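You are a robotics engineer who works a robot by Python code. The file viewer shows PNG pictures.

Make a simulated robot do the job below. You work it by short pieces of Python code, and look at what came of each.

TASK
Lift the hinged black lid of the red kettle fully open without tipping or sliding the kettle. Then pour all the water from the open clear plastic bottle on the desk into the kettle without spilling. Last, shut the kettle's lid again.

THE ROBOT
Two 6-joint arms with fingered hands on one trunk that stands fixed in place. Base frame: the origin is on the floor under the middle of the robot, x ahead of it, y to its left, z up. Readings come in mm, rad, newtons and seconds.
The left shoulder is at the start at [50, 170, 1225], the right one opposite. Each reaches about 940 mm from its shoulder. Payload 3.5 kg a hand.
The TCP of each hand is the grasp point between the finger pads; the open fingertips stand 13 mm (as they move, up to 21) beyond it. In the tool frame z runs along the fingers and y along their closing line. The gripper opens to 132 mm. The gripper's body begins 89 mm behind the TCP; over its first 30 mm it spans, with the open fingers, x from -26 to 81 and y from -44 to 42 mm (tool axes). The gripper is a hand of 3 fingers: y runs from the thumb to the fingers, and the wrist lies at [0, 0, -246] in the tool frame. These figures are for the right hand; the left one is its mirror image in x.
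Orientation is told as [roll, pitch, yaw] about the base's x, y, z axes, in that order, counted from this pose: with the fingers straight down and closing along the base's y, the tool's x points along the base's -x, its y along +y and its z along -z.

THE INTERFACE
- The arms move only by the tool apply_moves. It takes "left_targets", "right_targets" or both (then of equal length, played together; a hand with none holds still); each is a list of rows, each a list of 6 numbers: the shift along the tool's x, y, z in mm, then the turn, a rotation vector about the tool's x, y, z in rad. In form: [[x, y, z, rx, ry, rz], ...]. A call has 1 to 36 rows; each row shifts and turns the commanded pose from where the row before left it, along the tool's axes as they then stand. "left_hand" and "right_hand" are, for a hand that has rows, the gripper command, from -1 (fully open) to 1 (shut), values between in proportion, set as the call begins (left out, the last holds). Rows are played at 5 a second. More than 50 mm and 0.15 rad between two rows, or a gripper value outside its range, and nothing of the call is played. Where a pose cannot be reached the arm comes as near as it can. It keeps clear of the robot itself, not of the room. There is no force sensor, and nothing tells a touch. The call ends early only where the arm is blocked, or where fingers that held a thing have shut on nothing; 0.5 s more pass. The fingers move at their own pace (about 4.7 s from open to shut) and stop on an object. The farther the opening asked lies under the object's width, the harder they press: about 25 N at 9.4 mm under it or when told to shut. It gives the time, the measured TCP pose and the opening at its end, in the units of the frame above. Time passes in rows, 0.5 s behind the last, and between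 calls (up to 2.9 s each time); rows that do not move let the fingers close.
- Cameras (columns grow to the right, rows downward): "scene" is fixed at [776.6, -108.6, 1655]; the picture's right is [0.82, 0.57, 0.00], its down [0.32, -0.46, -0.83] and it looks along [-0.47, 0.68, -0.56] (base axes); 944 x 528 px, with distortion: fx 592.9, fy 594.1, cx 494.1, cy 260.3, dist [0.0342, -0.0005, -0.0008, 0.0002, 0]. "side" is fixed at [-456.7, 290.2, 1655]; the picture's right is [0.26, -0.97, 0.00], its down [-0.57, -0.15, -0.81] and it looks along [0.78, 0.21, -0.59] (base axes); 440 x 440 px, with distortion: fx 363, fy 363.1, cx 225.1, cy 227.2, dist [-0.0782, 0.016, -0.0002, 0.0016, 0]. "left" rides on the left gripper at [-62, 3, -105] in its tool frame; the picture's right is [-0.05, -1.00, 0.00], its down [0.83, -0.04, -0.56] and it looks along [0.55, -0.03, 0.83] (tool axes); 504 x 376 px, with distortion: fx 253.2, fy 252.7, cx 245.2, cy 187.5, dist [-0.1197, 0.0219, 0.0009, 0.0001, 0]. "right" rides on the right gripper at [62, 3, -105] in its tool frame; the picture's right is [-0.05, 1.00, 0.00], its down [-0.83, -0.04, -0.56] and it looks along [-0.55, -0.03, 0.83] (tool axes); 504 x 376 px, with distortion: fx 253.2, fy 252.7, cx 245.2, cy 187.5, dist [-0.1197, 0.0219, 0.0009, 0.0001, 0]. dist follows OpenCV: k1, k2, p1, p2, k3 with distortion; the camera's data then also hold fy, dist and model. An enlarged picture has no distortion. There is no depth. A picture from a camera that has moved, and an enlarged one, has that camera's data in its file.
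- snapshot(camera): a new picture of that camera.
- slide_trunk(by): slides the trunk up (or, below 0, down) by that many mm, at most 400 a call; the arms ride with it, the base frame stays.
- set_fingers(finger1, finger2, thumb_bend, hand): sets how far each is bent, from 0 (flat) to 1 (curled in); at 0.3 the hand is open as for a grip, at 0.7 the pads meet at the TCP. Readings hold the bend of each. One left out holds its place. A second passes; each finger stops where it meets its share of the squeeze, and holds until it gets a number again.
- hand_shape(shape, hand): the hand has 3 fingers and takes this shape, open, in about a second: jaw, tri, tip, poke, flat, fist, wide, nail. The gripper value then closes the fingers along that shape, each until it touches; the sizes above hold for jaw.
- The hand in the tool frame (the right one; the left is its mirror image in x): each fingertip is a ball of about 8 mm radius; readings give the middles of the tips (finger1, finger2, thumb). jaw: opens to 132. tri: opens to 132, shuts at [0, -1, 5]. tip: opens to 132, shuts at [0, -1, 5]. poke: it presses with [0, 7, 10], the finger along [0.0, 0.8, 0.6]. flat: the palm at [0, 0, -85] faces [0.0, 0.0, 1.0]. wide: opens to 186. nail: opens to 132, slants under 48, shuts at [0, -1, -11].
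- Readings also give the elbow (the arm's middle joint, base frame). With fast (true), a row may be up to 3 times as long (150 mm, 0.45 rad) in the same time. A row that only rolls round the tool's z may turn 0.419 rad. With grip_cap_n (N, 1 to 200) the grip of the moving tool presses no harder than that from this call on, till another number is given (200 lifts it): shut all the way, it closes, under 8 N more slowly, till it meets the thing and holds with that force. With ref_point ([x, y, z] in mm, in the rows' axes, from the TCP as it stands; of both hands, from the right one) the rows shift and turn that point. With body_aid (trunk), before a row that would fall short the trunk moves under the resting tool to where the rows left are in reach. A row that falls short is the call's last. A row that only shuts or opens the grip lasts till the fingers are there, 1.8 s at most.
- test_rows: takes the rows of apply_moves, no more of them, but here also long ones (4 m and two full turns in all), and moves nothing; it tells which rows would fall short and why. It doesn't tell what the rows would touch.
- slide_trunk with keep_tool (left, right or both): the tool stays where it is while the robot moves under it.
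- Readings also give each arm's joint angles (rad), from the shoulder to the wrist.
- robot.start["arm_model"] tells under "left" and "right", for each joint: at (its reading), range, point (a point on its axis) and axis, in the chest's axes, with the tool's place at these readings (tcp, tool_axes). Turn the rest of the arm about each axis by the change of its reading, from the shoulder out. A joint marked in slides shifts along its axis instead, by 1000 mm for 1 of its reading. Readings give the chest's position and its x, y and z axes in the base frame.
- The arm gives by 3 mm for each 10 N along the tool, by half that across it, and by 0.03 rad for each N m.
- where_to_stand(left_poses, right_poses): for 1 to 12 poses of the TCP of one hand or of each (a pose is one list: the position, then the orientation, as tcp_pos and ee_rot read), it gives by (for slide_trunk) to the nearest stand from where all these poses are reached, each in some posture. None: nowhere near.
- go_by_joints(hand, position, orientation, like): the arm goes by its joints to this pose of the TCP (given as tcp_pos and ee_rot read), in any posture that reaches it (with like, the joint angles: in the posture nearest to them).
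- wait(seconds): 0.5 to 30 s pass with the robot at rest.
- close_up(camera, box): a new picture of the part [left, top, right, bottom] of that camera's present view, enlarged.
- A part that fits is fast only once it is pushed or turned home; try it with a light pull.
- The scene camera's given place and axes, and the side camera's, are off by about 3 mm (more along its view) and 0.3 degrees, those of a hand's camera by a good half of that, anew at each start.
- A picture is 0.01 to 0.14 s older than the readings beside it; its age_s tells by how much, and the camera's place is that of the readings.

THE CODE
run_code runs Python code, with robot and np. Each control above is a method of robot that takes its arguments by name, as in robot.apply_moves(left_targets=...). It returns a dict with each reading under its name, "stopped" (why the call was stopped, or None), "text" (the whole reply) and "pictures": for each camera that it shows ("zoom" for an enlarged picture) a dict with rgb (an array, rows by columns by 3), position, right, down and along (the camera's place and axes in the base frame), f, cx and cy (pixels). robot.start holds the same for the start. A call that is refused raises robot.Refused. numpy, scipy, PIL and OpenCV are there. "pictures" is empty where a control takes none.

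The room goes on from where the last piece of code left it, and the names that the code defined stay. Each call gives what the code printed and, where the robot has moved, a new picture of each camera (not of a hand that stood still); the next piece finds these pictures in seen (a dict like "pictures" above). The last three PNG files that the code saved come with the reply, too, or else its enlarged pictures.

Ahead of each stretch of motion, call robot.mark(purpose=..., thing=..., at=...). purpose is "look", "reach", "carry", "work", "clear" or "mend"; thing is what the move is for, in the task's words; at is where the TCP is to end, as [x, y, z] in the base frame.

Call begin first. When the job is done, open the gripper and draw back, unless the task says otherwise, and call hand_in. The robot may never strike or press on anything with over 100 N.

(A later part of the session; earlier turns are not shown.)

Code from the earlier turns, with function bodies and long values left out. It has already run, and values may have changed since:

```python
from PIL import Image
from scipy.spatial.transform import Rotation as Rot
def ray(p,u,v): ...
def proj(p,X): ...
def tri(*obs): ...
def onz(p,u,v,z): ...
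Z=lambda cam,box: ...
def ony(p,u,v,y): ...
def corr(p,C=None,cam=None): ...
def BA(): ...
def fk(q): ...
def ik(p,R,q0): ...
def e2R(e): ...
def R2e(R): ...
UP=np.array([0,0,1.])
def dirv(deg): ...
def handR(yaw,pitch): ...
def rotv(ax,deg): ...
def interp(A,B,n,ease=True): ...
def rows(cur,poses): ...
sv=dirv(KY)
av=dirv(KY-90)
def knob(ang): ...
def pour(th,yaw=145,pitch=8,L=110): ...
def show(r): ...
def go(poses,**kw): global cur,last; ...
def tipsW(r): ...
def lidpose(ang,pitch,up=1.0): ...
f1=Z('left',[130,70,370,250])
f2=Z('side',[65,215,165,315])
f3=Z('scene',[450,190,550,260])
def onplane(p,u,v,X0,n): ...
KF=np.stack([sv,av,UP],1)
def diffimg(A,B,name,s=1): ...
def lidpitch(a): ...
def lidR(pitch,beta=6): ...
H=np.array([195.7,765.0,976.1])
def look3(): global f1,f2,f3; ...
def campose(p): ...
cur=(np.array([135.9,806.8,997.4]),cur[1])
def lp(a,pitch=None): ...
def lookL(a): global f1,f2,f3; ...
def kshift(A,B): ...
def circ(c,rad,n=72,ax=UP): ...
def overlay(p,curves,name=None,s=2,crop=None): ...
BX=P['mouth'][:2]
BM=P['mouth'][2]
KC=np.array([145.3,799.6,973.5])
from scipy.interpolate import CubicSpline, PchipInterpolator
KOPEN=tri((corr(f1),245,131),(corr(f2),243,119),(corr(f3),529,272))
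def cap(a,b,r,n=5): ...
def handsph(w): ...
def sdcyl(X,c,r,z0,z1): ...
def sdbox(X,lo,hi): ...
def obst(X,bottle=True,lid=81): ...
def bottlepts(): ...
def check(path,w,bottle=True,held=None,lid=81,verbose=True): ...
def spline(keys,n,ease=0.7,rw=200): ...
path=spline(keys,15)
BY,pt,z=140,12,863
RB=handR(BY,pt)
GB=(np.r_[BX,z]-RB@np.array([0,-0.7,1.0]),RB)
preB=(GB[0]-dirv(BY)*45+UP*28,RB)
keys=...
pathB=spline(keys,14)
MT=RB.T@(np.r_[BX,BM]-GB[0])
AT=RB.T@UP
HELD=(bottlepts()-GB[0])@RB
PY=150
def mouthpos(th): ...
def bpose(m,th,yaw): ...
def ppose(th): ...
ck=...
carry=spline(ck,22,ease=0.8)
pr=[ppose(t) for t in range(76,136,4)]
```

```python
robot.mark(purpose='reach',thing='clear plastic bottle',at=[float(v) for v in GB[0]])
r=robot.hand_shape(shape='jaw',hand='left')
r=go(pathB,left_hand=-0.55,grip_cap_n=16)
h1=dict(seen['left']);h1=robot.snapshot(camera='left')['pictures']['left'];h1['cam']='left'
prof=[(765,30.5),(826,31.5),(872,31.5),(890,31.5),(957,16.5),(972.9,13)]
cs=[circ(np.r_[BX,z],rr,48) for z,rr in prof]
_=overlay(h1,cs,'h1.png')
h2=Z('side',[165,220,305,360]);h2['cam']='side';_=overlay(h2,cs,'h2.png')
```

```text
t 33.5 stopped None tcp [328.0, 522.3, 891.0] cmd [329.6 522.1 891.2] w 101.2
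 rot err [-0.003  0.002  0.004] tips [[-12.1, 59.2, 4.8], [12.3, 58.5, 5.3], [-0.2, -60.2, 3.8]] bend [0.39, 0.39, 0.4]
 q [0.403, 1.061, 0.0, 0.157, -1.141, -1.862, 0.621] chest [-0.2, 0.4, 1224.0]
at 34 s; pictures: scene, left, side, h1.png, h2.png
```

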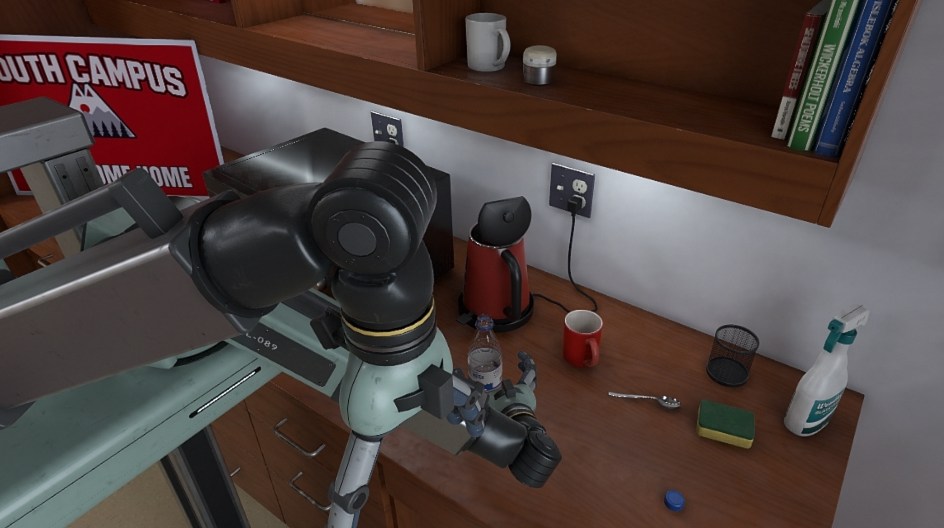

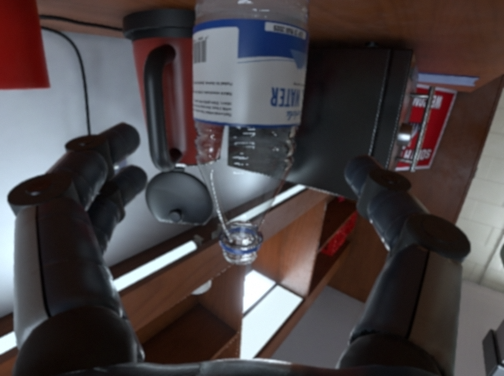

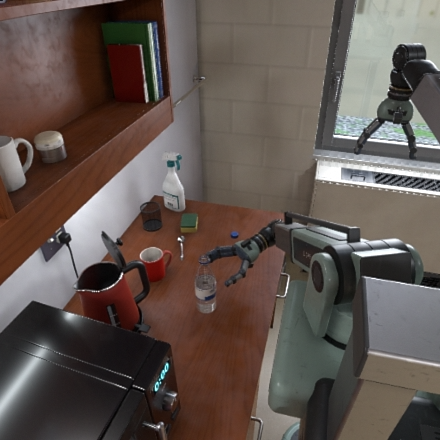

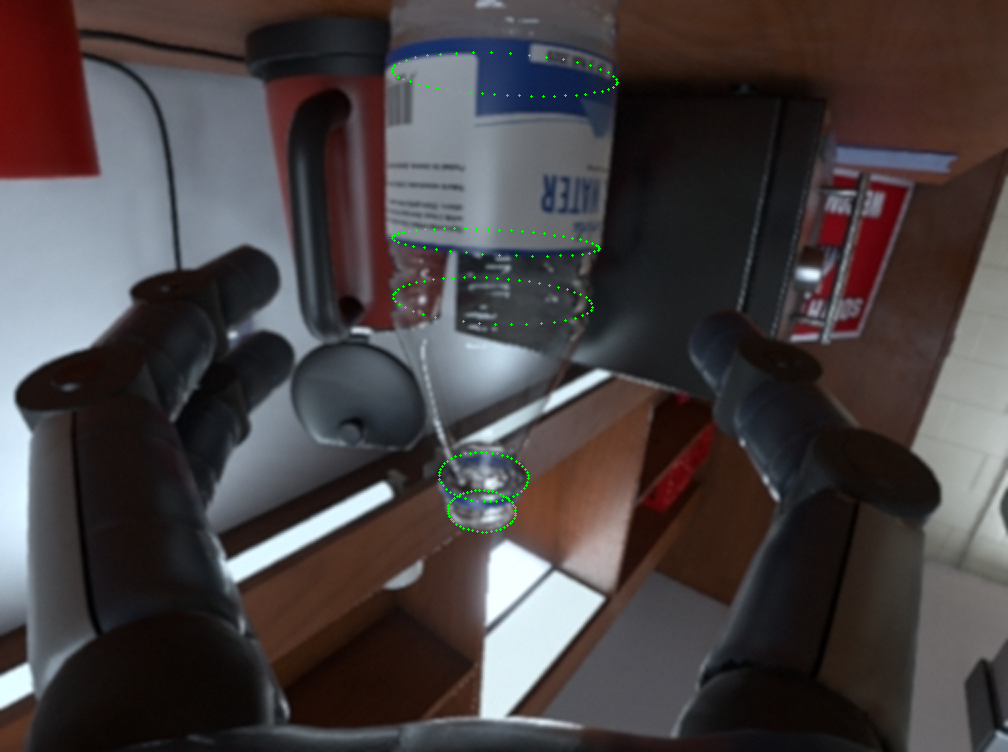

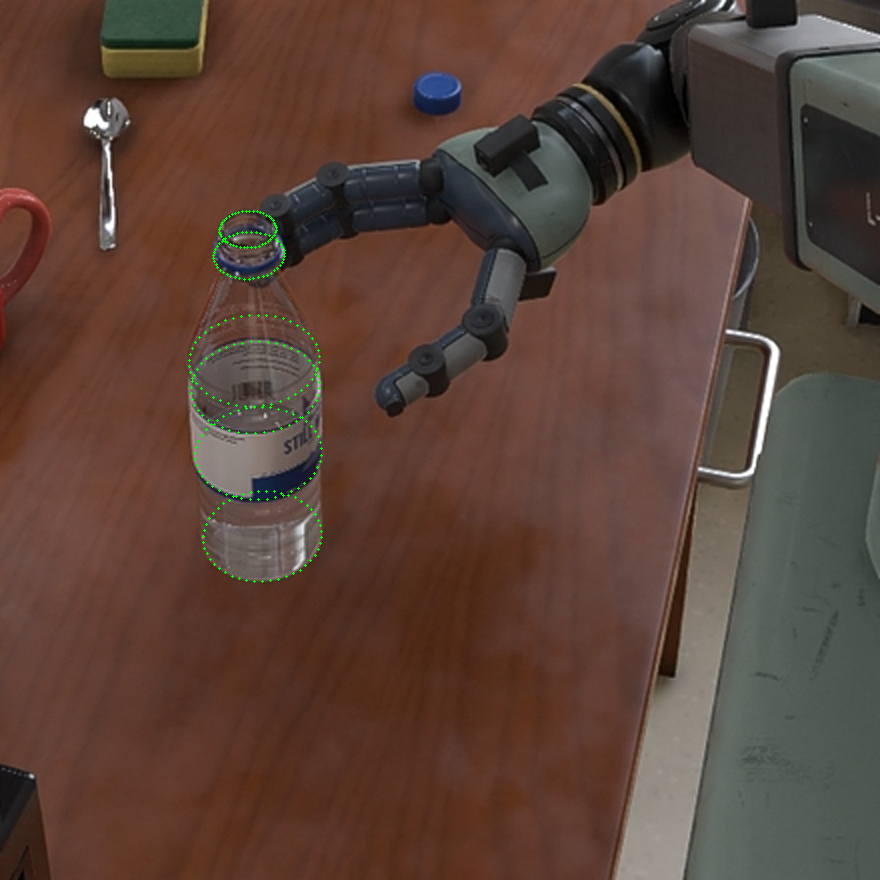

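```python
cur=(cur[0]+np.array([-0.9,0.1,0]),cur[1])
r=go(interp(cur,GB,4)+[GB]*6,left_hand=1,grip_cap_n=16)
def heldcurves(pose=None):
    p,R=pose if pose else (np.array(last['left_tcp_pos']),e2R(last['left_ee_rot']))
    return [p+((c-GB[0])@RB)@R.T for c in cs]
h1=robot.snapshot(camera='left')['pictures']['left'];h1['cam']='left'
_=overlay(h1,heldcurves(),'h1.png')
h2=Z('side',[165,230,275,340]);h2['cam']='side';_=overlay(h2,cs,'h2.png')
```

```text
t 36.1 stopped None tcp [295.3, 550.1, 862.7] cmd [295.2 551.  863.2] w 55.1
 rot err [-0.004  0.001  0.004] tips [[-12.0, 35.1, 4.9], [11.9, 32.9, 5.1], [-0.5, -37.6, 4.3]] bend [0.54, 0.55, 0.52]
 q [0.482, 1.004, 0.0, 0.155, -1.175, -1.775, 0.648] chest [-0.3, 0.5, 1224.0]
at 36 s; pictures: scene, left, side, h1.png, h2.png
```

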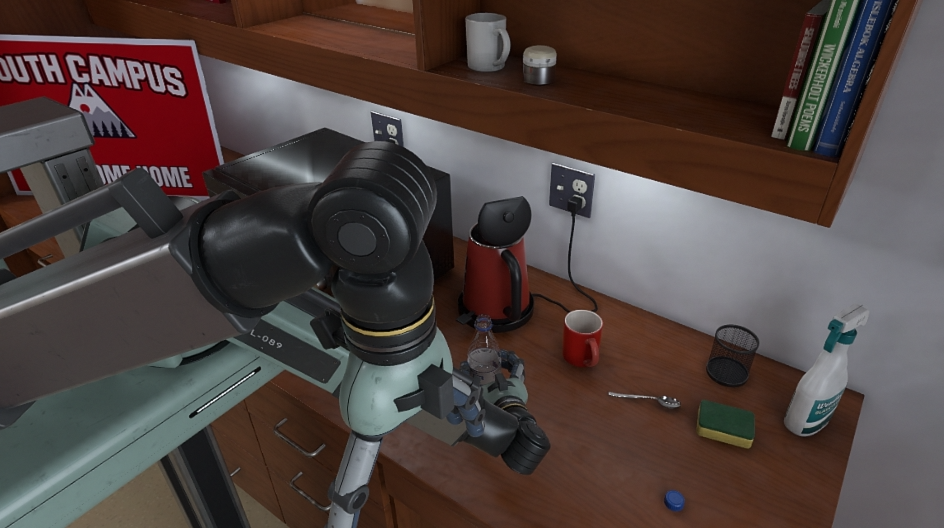

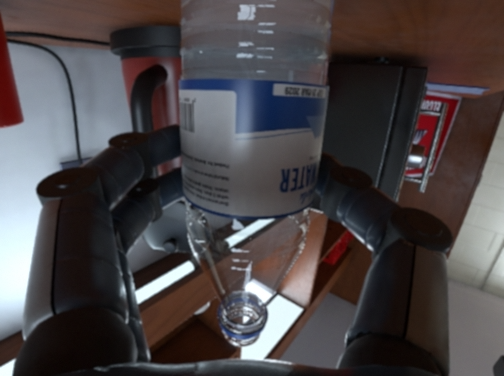

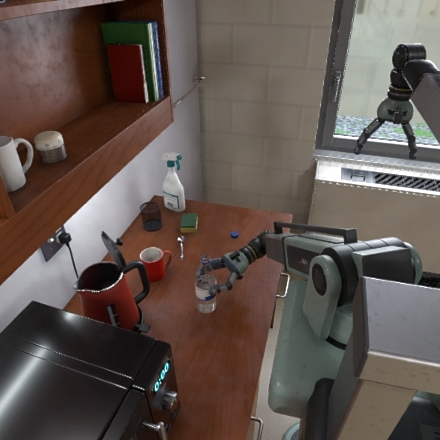

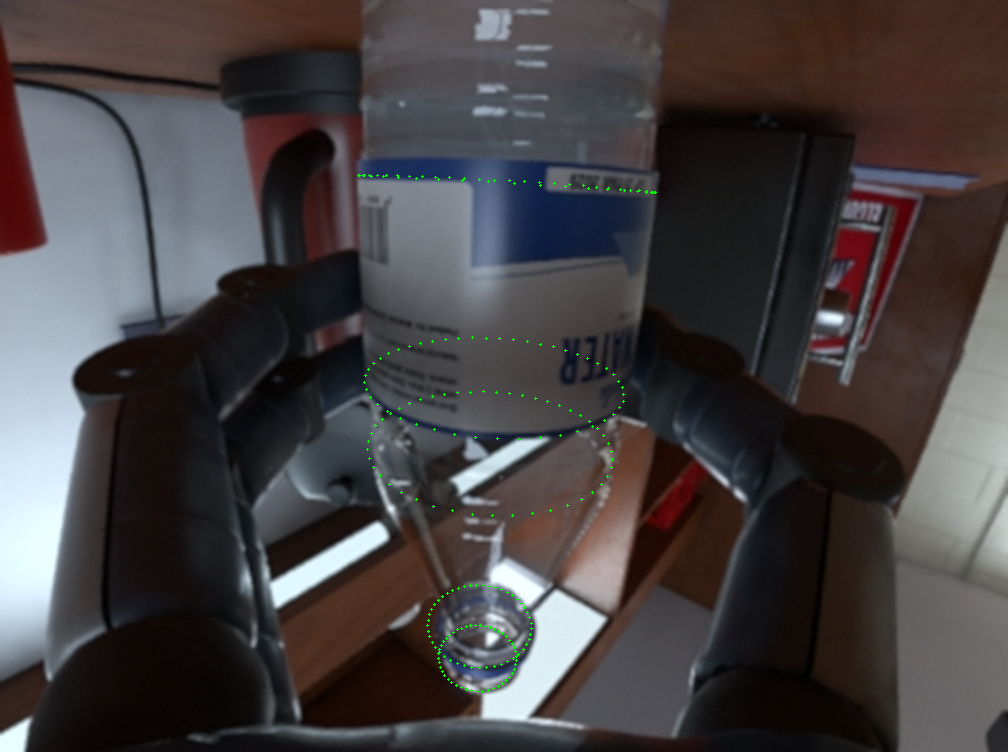

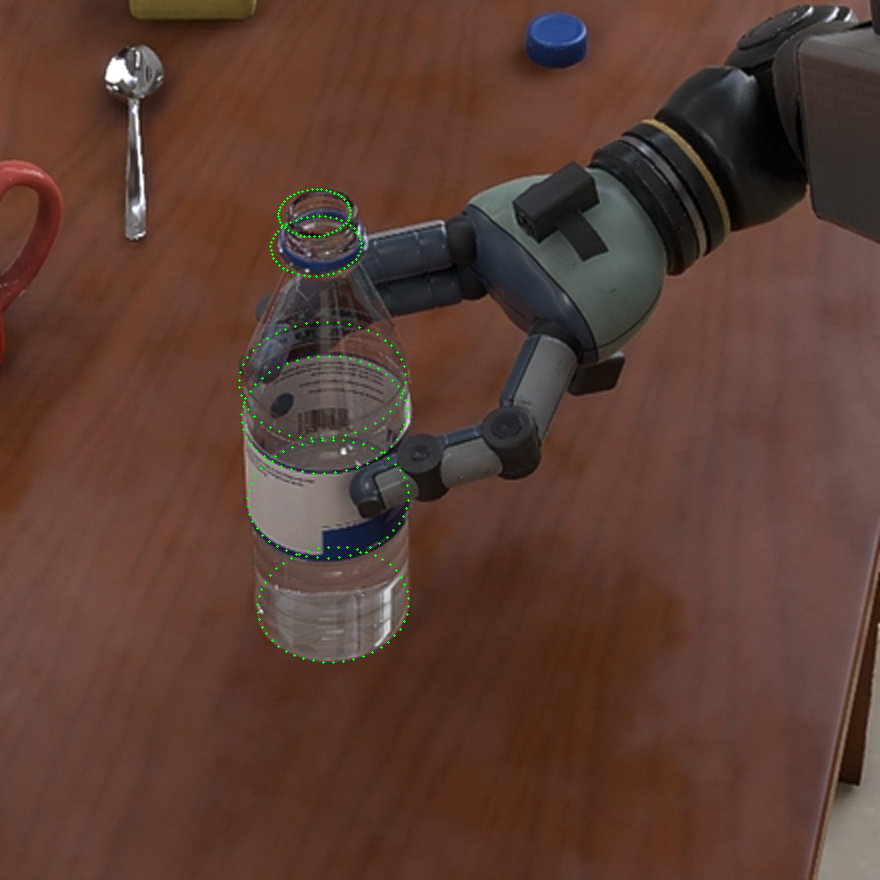

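```python
_ob=obst
def obst(X,bottle=True,lid=81):
    o=_ob(X,bottle,lid);L=(X-H)@rotv(av,lid)@KF
    o['lid']=max(sdcyl(L,(61,0),59,-7,7),L[0]-107)
    return o
def mouthpos(th):
    a=PchipInterpolator([40,55,70,80,90,105,135],[-120,-68,-32,-24,-22,-21,-17])(th)
    zz=PchipInterpolator([40,55,70,80,90,105,135],[1034,1034,1026,1017,1009,1003,1001])(th)
    return np.r_[(KC+sv*9+dirv(PY-90)*a)[:2],zz]
PY=148
ck=[GB,bpose(np.r_[BX+[-2,1],BM+25],0,BY),bpose([240,590,1027],7,143),bpose([150,660,1038],28,147),ppose(55),ppose(68)]
carry=spline(ck,22,ease=0.85)
check(carry,56,bottle=False,held=HELD)
pr=[ppose(t) for t in range(68,133,4)]
check(pr,56,bottle=False,held=HELD)
print(np.array([np.r_[p+R@MT,np.degrees(np.arccos((R@AT)[2])),p] for p,R in carry]).round())
```

```text
clear {('cam', 'desk'): (42, 0), ('held', 'desk'): (5, 0), ('held', 'lid'): (31, 14), ('held', 'kettle'): (18, 21), ('fing', 'kettle'): (25, 21), ('held', 'mw'): (28, 17), ('box', 'lid'): (17, 21), ('body', 'lid'): (38, 21), ('box', 'kettle'): (46, 21), ('fing', 'lid'): (47, 21), ('body', 'kettle'): (49, 21), ('box', 'knob'): (59, 21)}
qmin [ 0.485  1.01   0.     0.082 -1.436 -1.782 -0.765] qmax [ 1.058  1.154  0.     0.154 -1.18  -1.628  0.643]
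n 22 max step 24.933656507418792 0.08933760907807936
clear {('fing', 'kettle'): (25, 0), ('fing', 'lid'): (12, 16), ('body', 'lid'): (17, 16), ('body', 'kettle'): (45, 3), ('box', 'kettle'): (42, 5), ('box', 'lid'): (8, 12), ('box', 'knob'): (24, 16), ('held', 'mw'): (34, 5), ('held', 'kettle'): (14, 3), ('held', 'lid'): (21, 16), ('body', 'knob'): (26, 16), ('fing', 'knob'): (44, 16)}
qmin [ 1.051  1.154  0.     0.124 -1.664 -1.743 -1.969] qmax [ 1.053  1.231  0.     0.136 -1.436 -1.679 -0.765]
n 17 max step 8.022204889880971 0.06981317007977353
[[ 294.  551.  978.    0.  295.  551.  869.]
 [ 294.  551.  988.    0.  295.  551.  878.]
 [ 291.  552. 1000.    0.  293.  552.  890.]
 [ 285.  557. 1011.    1.  285.  556.  901.]
 [ 273.  566. 1019.    2.  271.  563.  909.]
 [ 256.  579. 1024.    5.  251.  572.  915.]
 [ 236.  593. 1028.    8.  229.  581.  919.]
 [ 217.  606. 1030.   11.  206.  589.  923.]
 [ 200.  619. 1033.   15.  185.  596.  927.]
 [ 183.  631. 1035.   19.  164.  602.  931.]
 [ 167.  644. 1037.   23.  144.  609.  936.]
 [ 151.  659. 1038.   28.  124.  616.  940.]
 [ 135.  676. 1038.   33.  104.  626.  946.]
 [ 121.  693. 1038.   38.   86.  637.  951.]
 [ 109.  711. 1038.   43.   71.  648.  957.]
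 [ 103.  727. 1037.   48.   61.  658.  962.]
 [ 101.  741. 1035.   53.   56.  667.  968.]
 [ 104.  753. 1033.   57.   56.  674.  973.]
 [ 109.  762. 1031.   61.   59.  680.  978.]
 [ 113.  768. 1029.   64.   62.  684.  981.]
 [ 117.  773. 1028.   67.   65.  687.  984.]
 [ 119.  775. 1027.   68.   67.  689.  986.]]
at 36 s; pictures: none, as the robot has not moved
```

```python
def boxpts(lo,hi,n=8):
    out=[]
    for ax in range(3):
        o=[i for i in range(3) if i!=ax]
        for u in (lo,hi):
            for v in (lo,hi):
                for t in np.linspace(lo[ax],hi[ax],n):
                    x=np.zeros(3);x[ax]=t;x[o[0]]=u[o[0]];x[o[1]]=v[o[1]];out.append(x)
    return np.array(out)
p,R=np.array(last['left_tcp_pos']),e2R(last['left_ee_rot'])
h3=Z('side',[200,235,273,308]);h3['cam']='side'
_=overlay(h3,[p+boxpts([28,-10,-125],[45,10,-88])@R.T]+[np.array([p+R@c for n,c,rr in handsph(56) if n=='fing'])],'h3.png')
```

```text
at 36 s; pictures: h3.png
```

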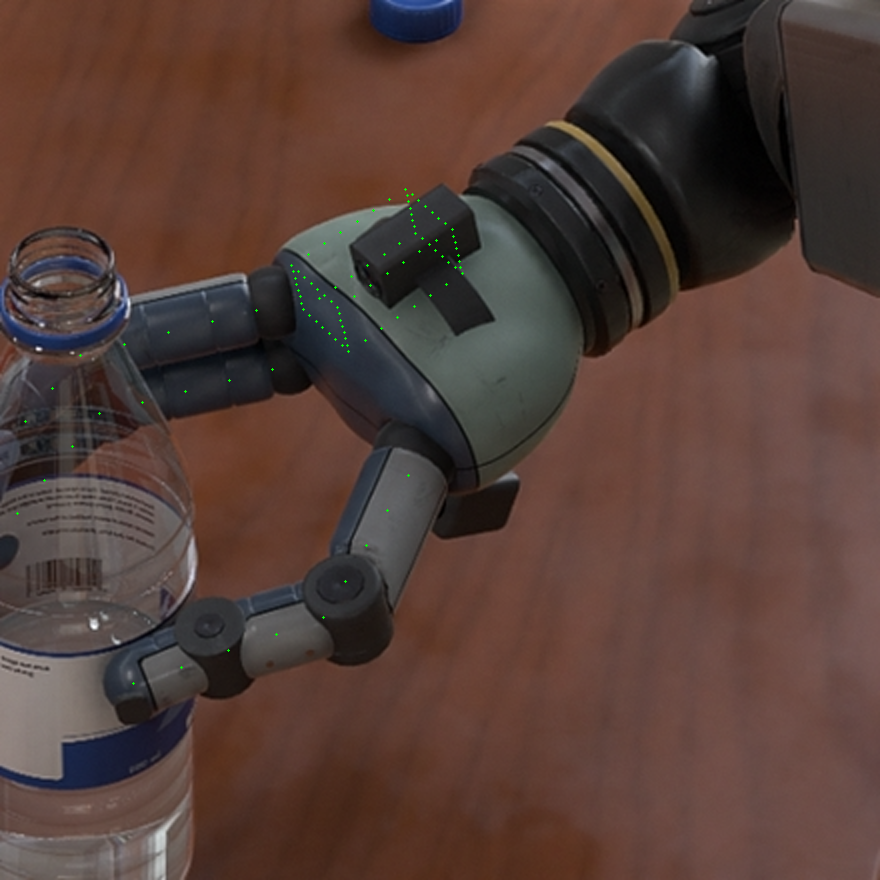

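```python
robot.mark(purpose='carry',thing='clear plastic bottle',at=[float(v) for v in carry[-1][0]])
r=go(carry)
def lookP():
    global h1,h2,h3
    h1=robot.snapshot(camera='left')['pictures']['left'];h1['cam']='left'
    overlay(h1,heldcurves(),'h1.png')
    h2=Z('side',[65,220,195,350]);h2['cam']='side';overlay(h2,heldcurves()[::5],'h2.png')
    h3=Z('scene',[420,185,560,285]);h3['cam']='scene';overlay(h3,heldcurves()[5:],'h3.png',s=1)
lookP()
```

```text
t 41.1 stopped None tcp [67.9, 689.7, 986.2] cmd [ 66.5 688.6 985.7] w 54.9
 rot err [-0.002 -0.002  0.002] tips [[-12.0, 35.1, 4.9], [11.9, 32.9, 5.1], [-0.5, -37.6, 4.3]] bend [0.54, 0.55, 0.52]
 q [1.049, 1.157, 0.0, 0.122, -1.433, -1.684, -0.768] chest [-0.5, 0.9, 1224.0]
at 41 s; pictures: scene, left, side, h1.png, h2.png, h3.png
```

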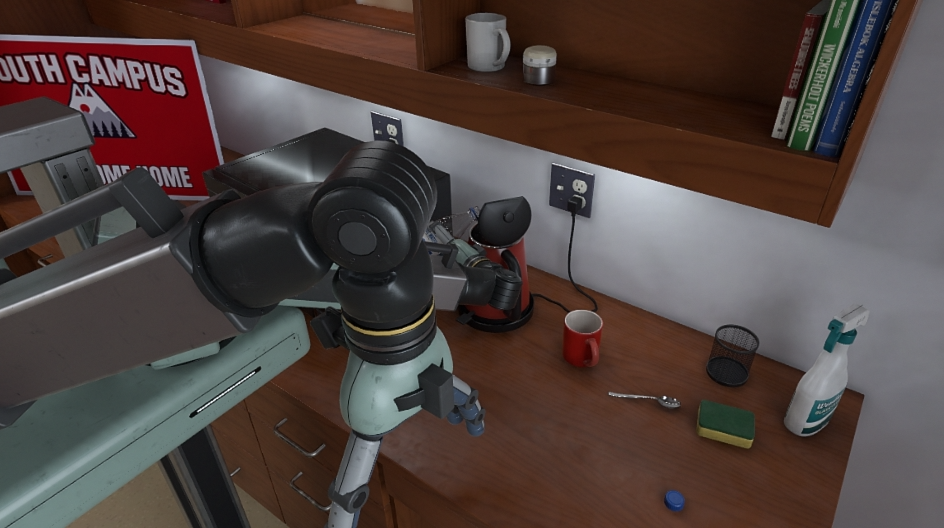

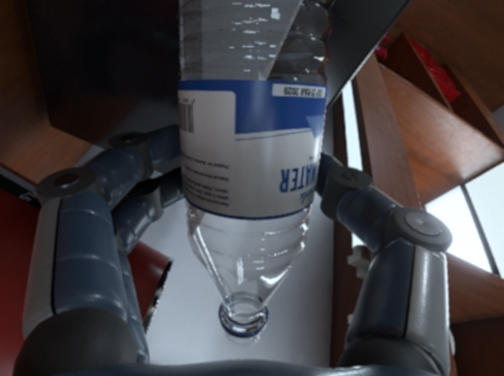

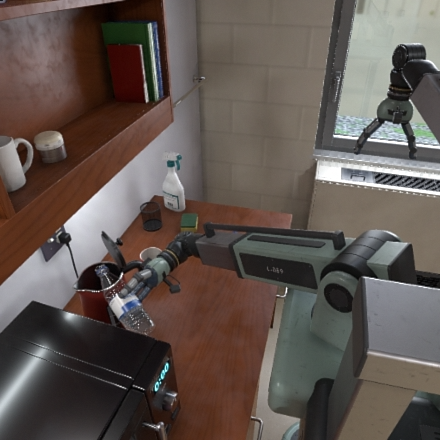

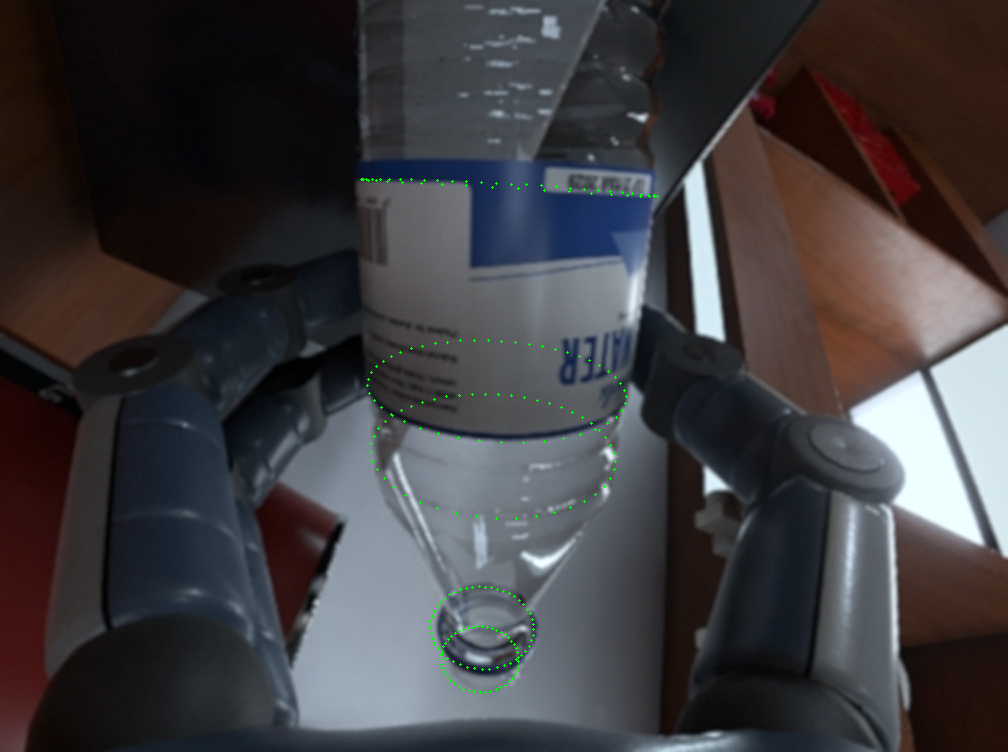

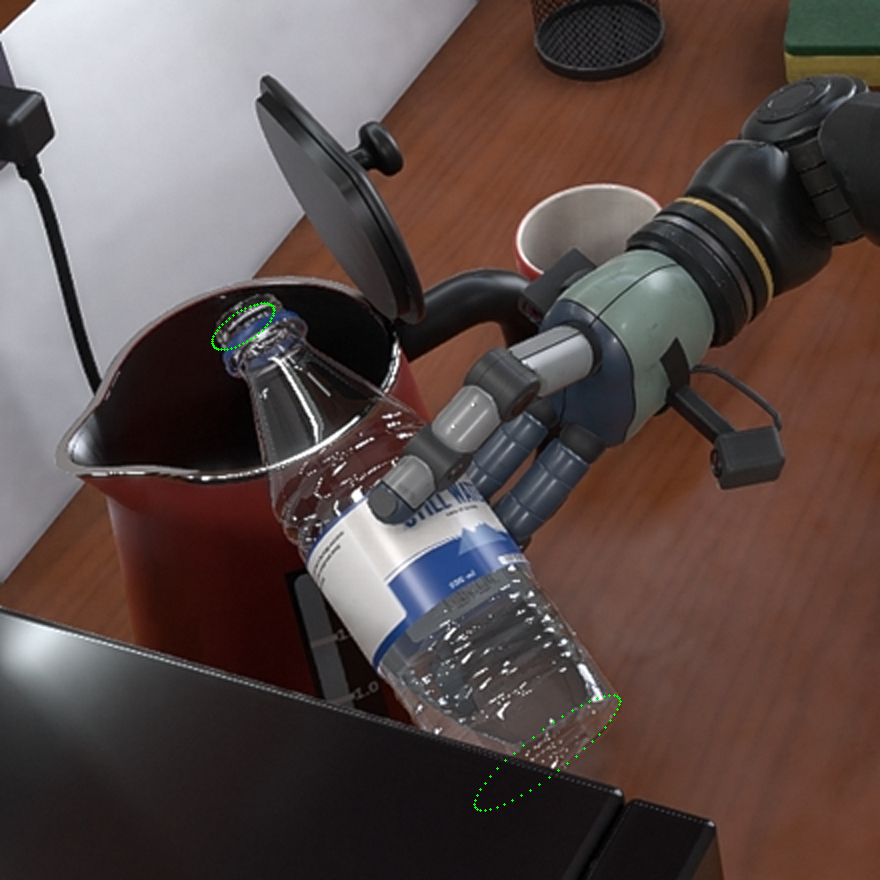

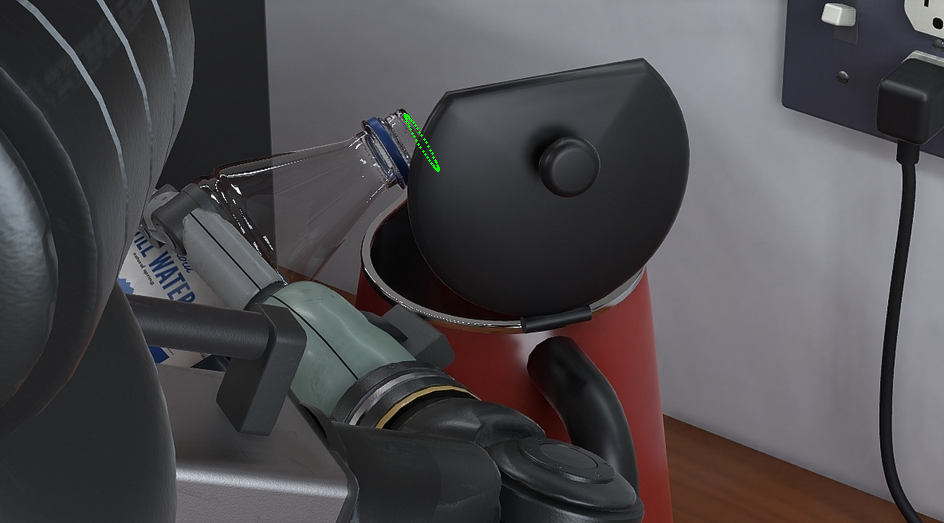

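```python
def mouthpos(th):
    a=PchipInterpolator([40,55,70,80,90,105,135],[-120,-68,-32,-21,-18,-18,-16])(th)
    zz=PchipInterpolator([40,55,70,80,90,105,135],[1034,1034,1026,1016,1008,1002,1001])(th)
    return np.r_[(KC+sv*9+dirv(PY-90)*a)[:2],zz]
robot.mark(purpose='work',thing='water from the bottle into the kettle',at=[float(v) for v in ppose(126)[0]])
ths=[69.5,71.5,74,76.5,79,81,82.5,84,85,86,87,88,89,90,91,92,93,94,95]
r=go([ppose(t) for t in ths])
lookP()
```

```text
t 45.3 stopped None tcp [73.3, 696.8, 1013.2] cmd [  71.3  696.2 1014.2] w 54.9
 rot err [-0.003  0.002 -0.004] tips [[-12.0, 35.1, 4.9], [11.9, 32.9, 5.1], [-0.5, -37.6, 4.3]] bend [0.54, 0.55, 0.52]
 q [1.049, 1.171, 0.0, 0.131, -1.522, -1.735, -1.257] chest [-0.5, 0.9, 1224.0]
at 46 s; pictures: scene, left, side, h1.png, h2.png, h3.png
```

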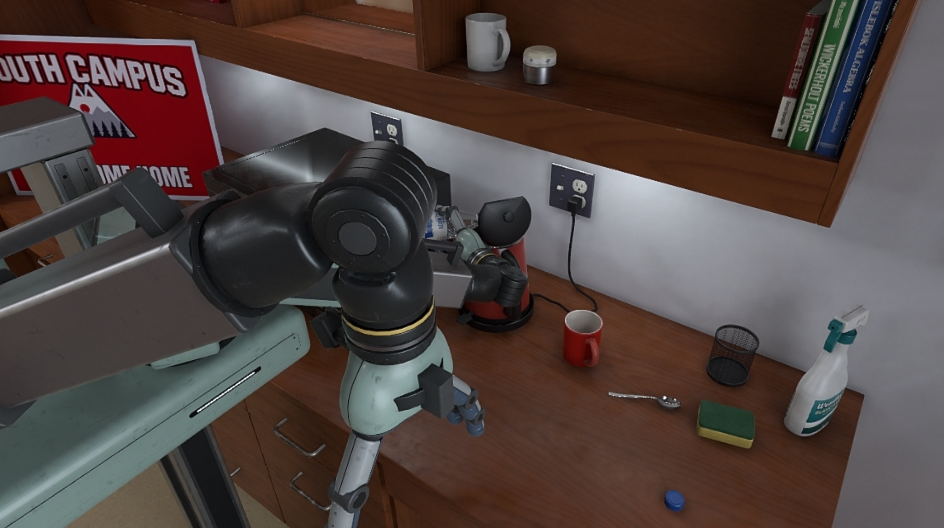

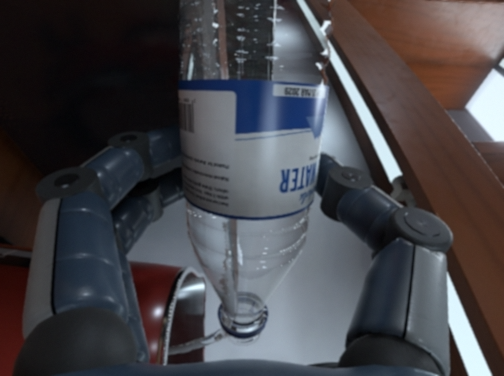

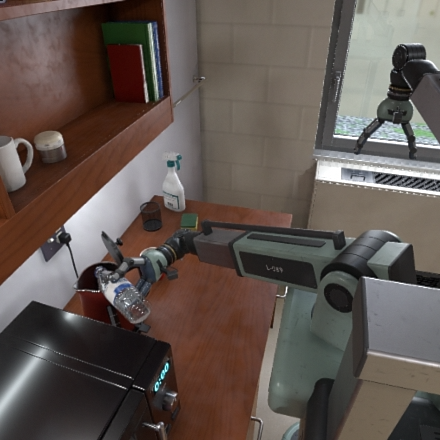

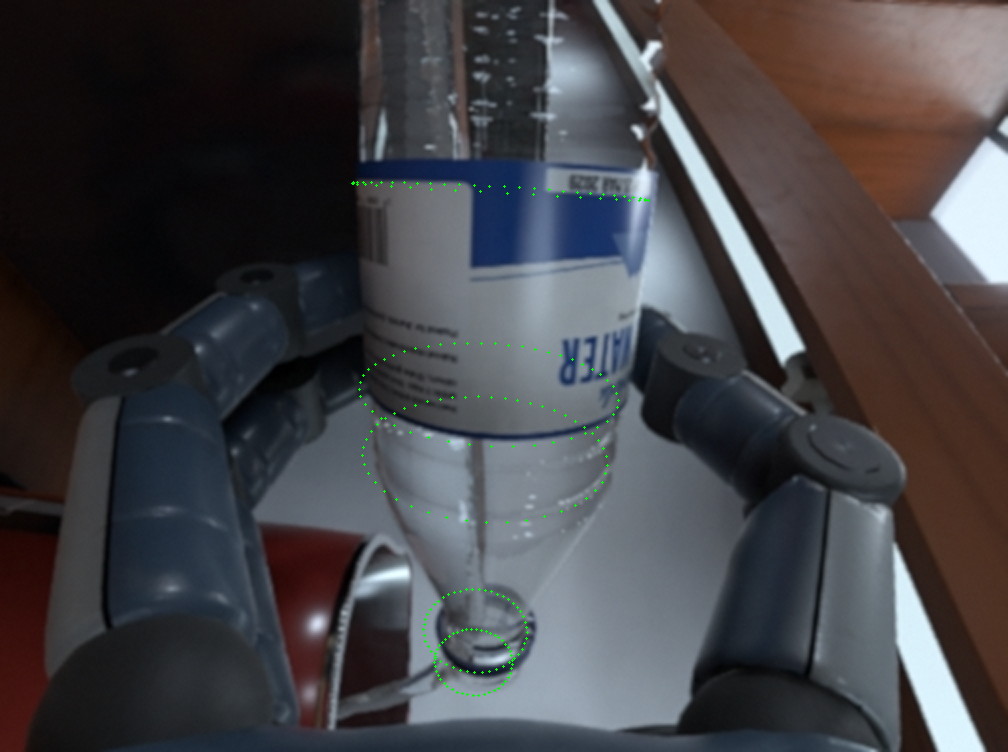

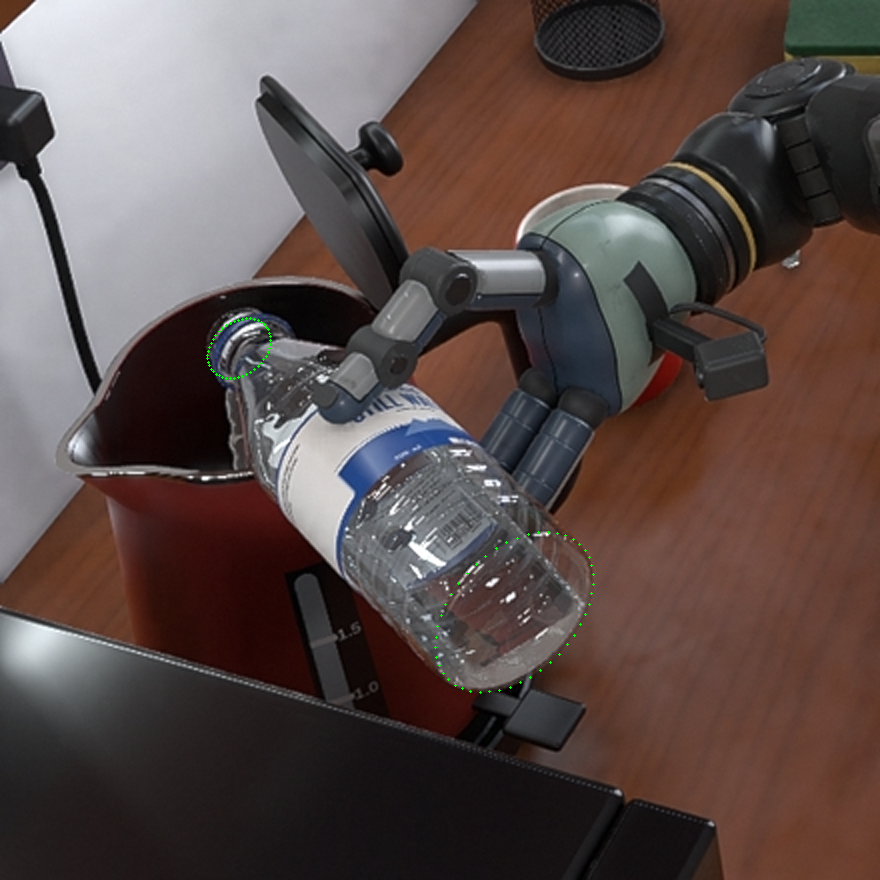

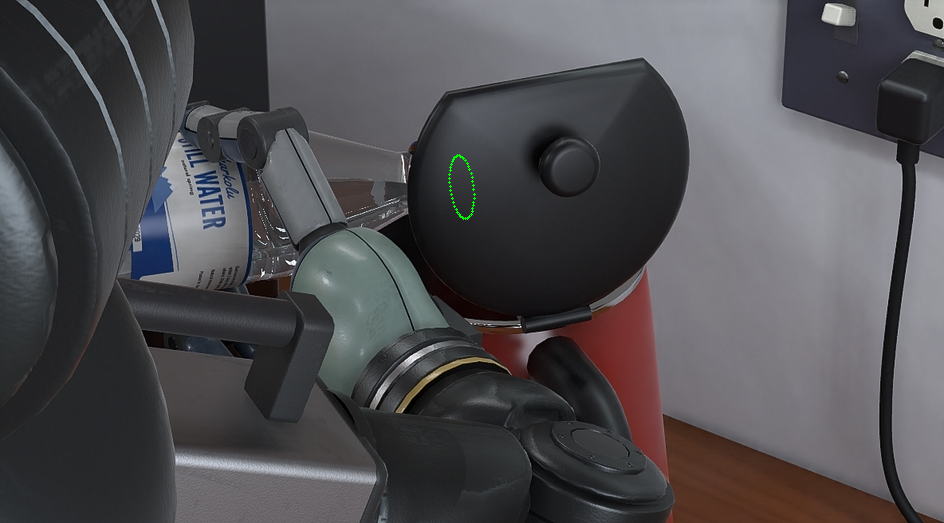

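```python
ths=list(np.arange(95.7,108,0.75))+list(np.arange(109,126.1,1.3))
print(len(ths),ths[-1])
r=go([ppose(t) for t in ths])
lookP()
```

```text
31 125.89999999999996
t 56.0 stopped None tcp [82.1, 713.5, 1064.5] cmd [  82.5  714.2 1064.9] w 54.9
 rot err [ 0.001  0.003 -0.002] tips [[-12.0, 35.1, 4.9], [11.9, 32.9, 5.1], [-0.5, -37.6, 4.3]] bend [0.54, 0.55, 0.52]
 q [1.049, 1.22, 0.0, 0.133, -1.646, -1.738, -1.852] chest [-0.5, 0.7, 1224.0]
at 57 s; pictures: scene, left, side, h1.png, h2.png, h3.png
```

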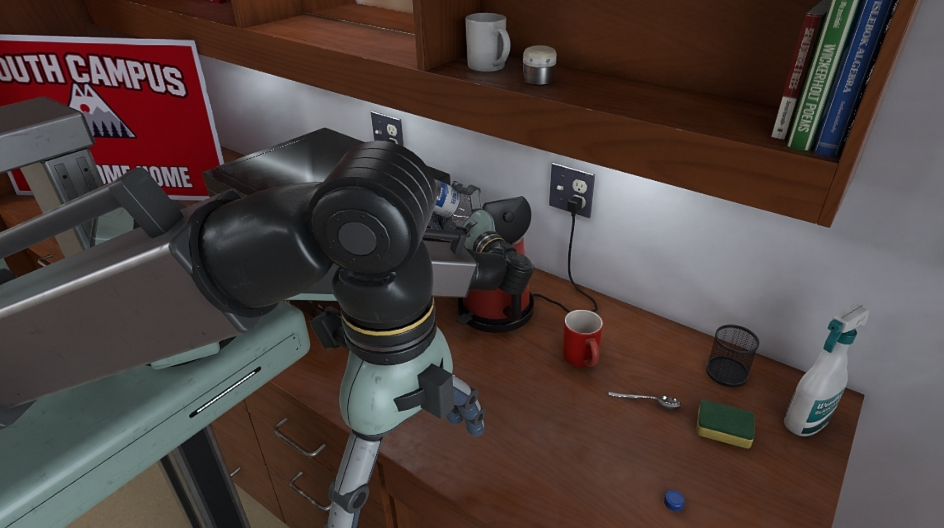

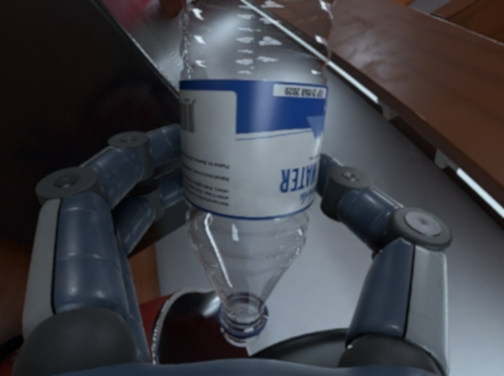

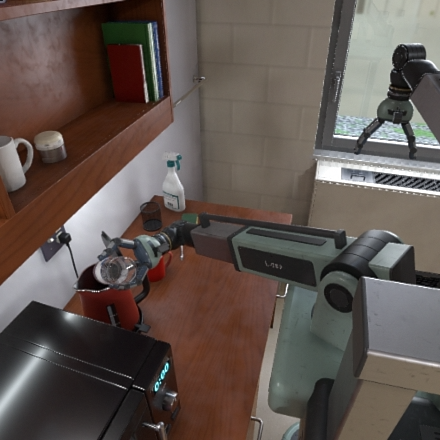

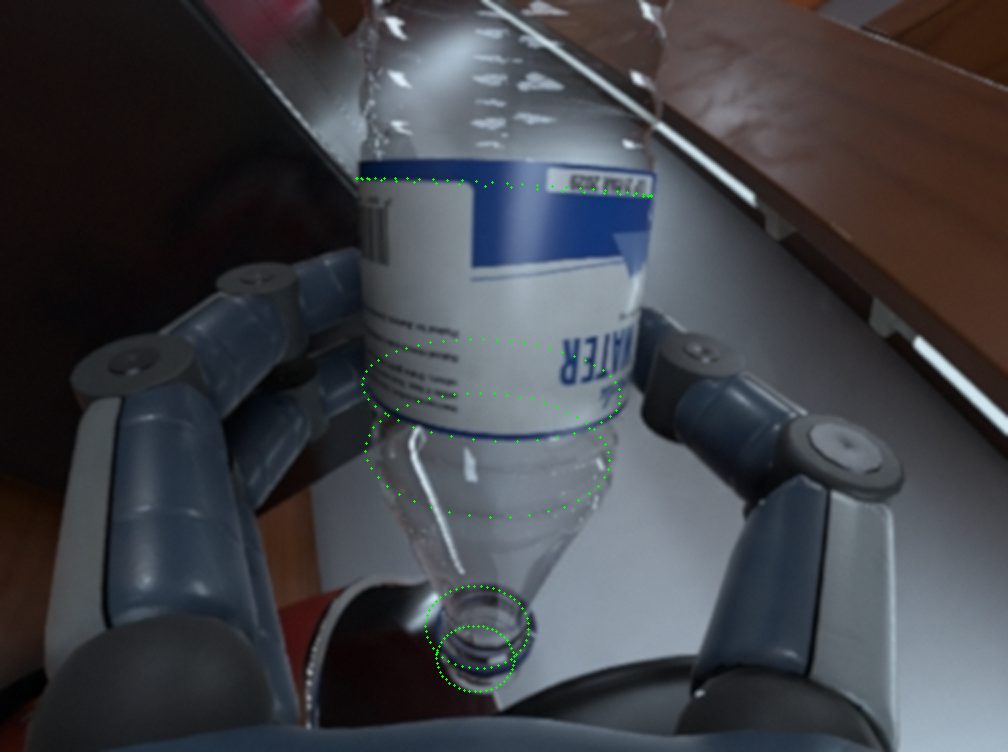

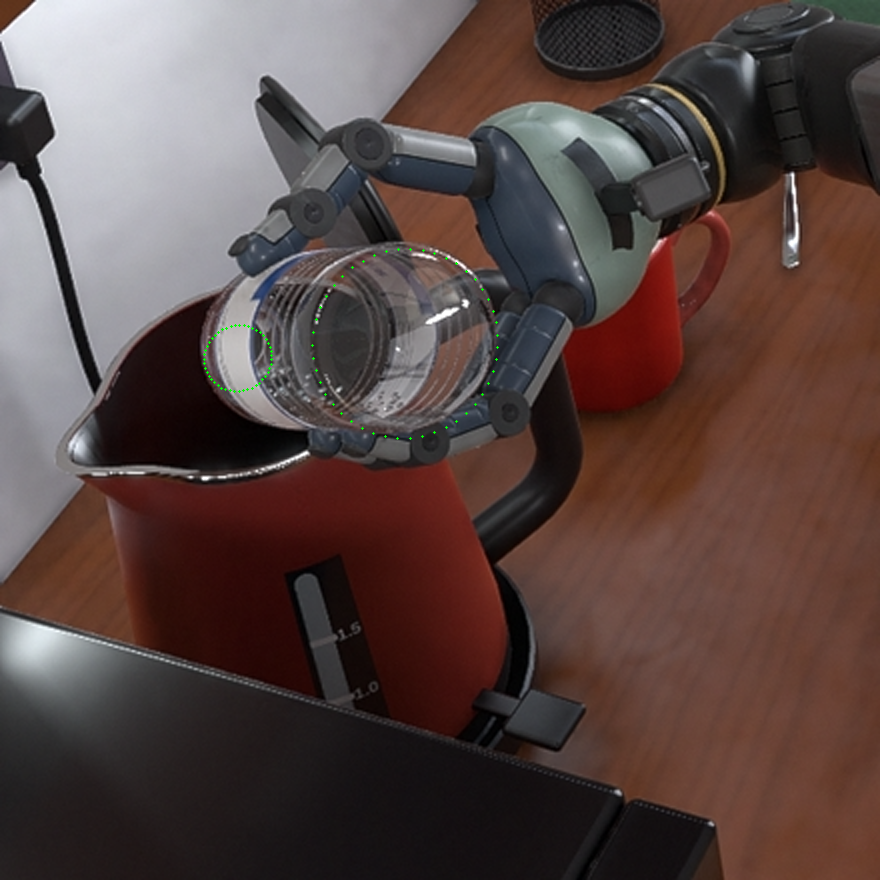

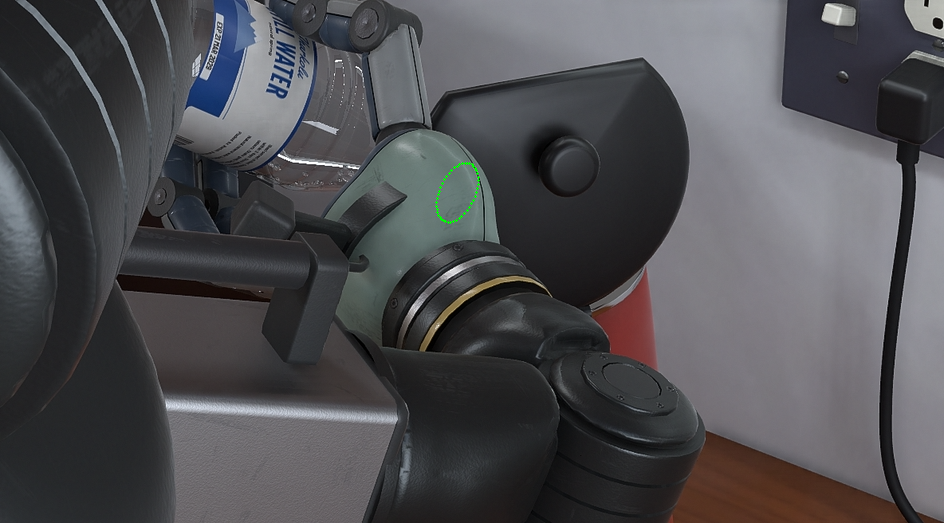

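```python
k1=Z('left',[150,215,350,365])
k2=Z('scene',[420,180,515,233])
k3=Z('side',[85,235,158,308])
```

```text
at 57 s; pictures: 128_zoom.png, 129_zoom.png, 130_zoom.png
```

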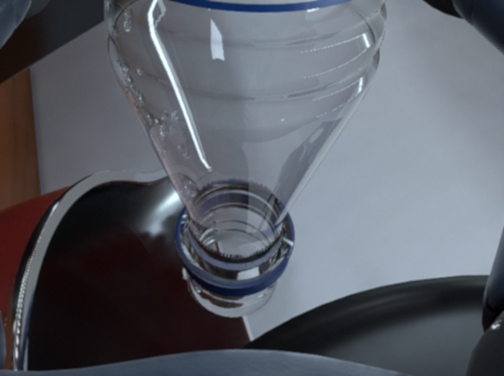

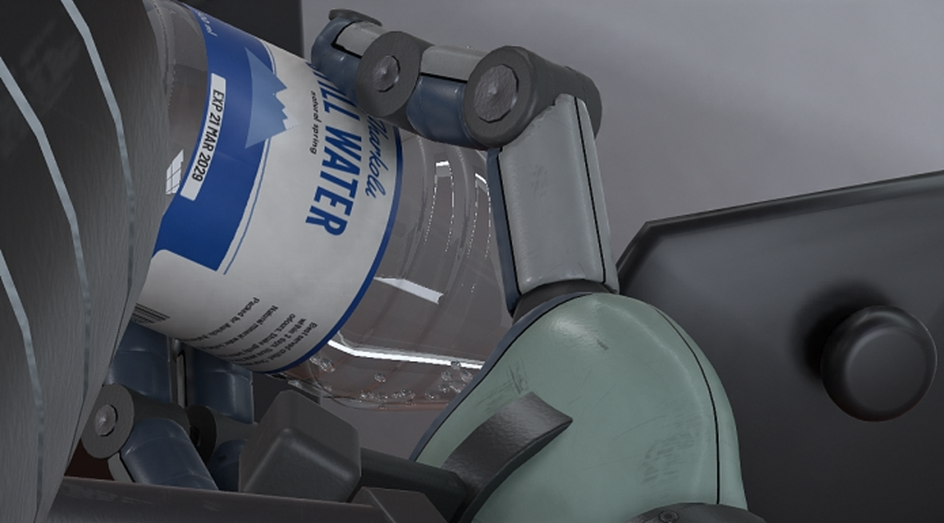

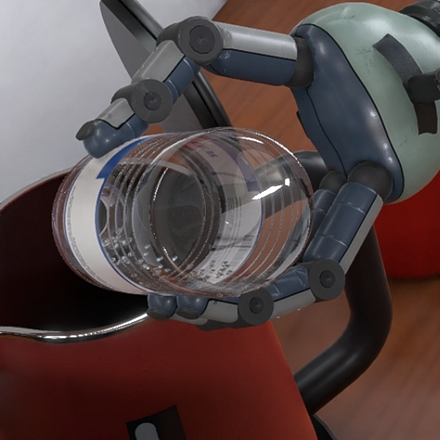

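```python
r=robot.wait(seconds=2);last=r;show(r)
k1b=Z('left',[150,215,350,365]);k2b=Z('scene',[420,180,515,233])
diffimg(k1,k1b,'d.png')
Image.fromarray(k2b['rgb']).save('k2.png')
```

```text
t 58.5 stopped None tcp [82.0, 713.7, 1064.5] cmd [  82.5  714.2 1064.9] w 54.9
 rot err [ 0.001  0.003 -0.002] tips [[-12.0, 35.1, 4.9], [11.9, 32.9, 5.1], [-0.5, -37.6, 4.3]] bend [0.54, 0.55, 0.52]
 q [1.049, 1.22, 0.0, 0.133, -1.646, -1.738, -1.85] chest [-0.5, 0.8, 1224.0]
at 59 s; pictures: scene, side, d.png, k2.png
```

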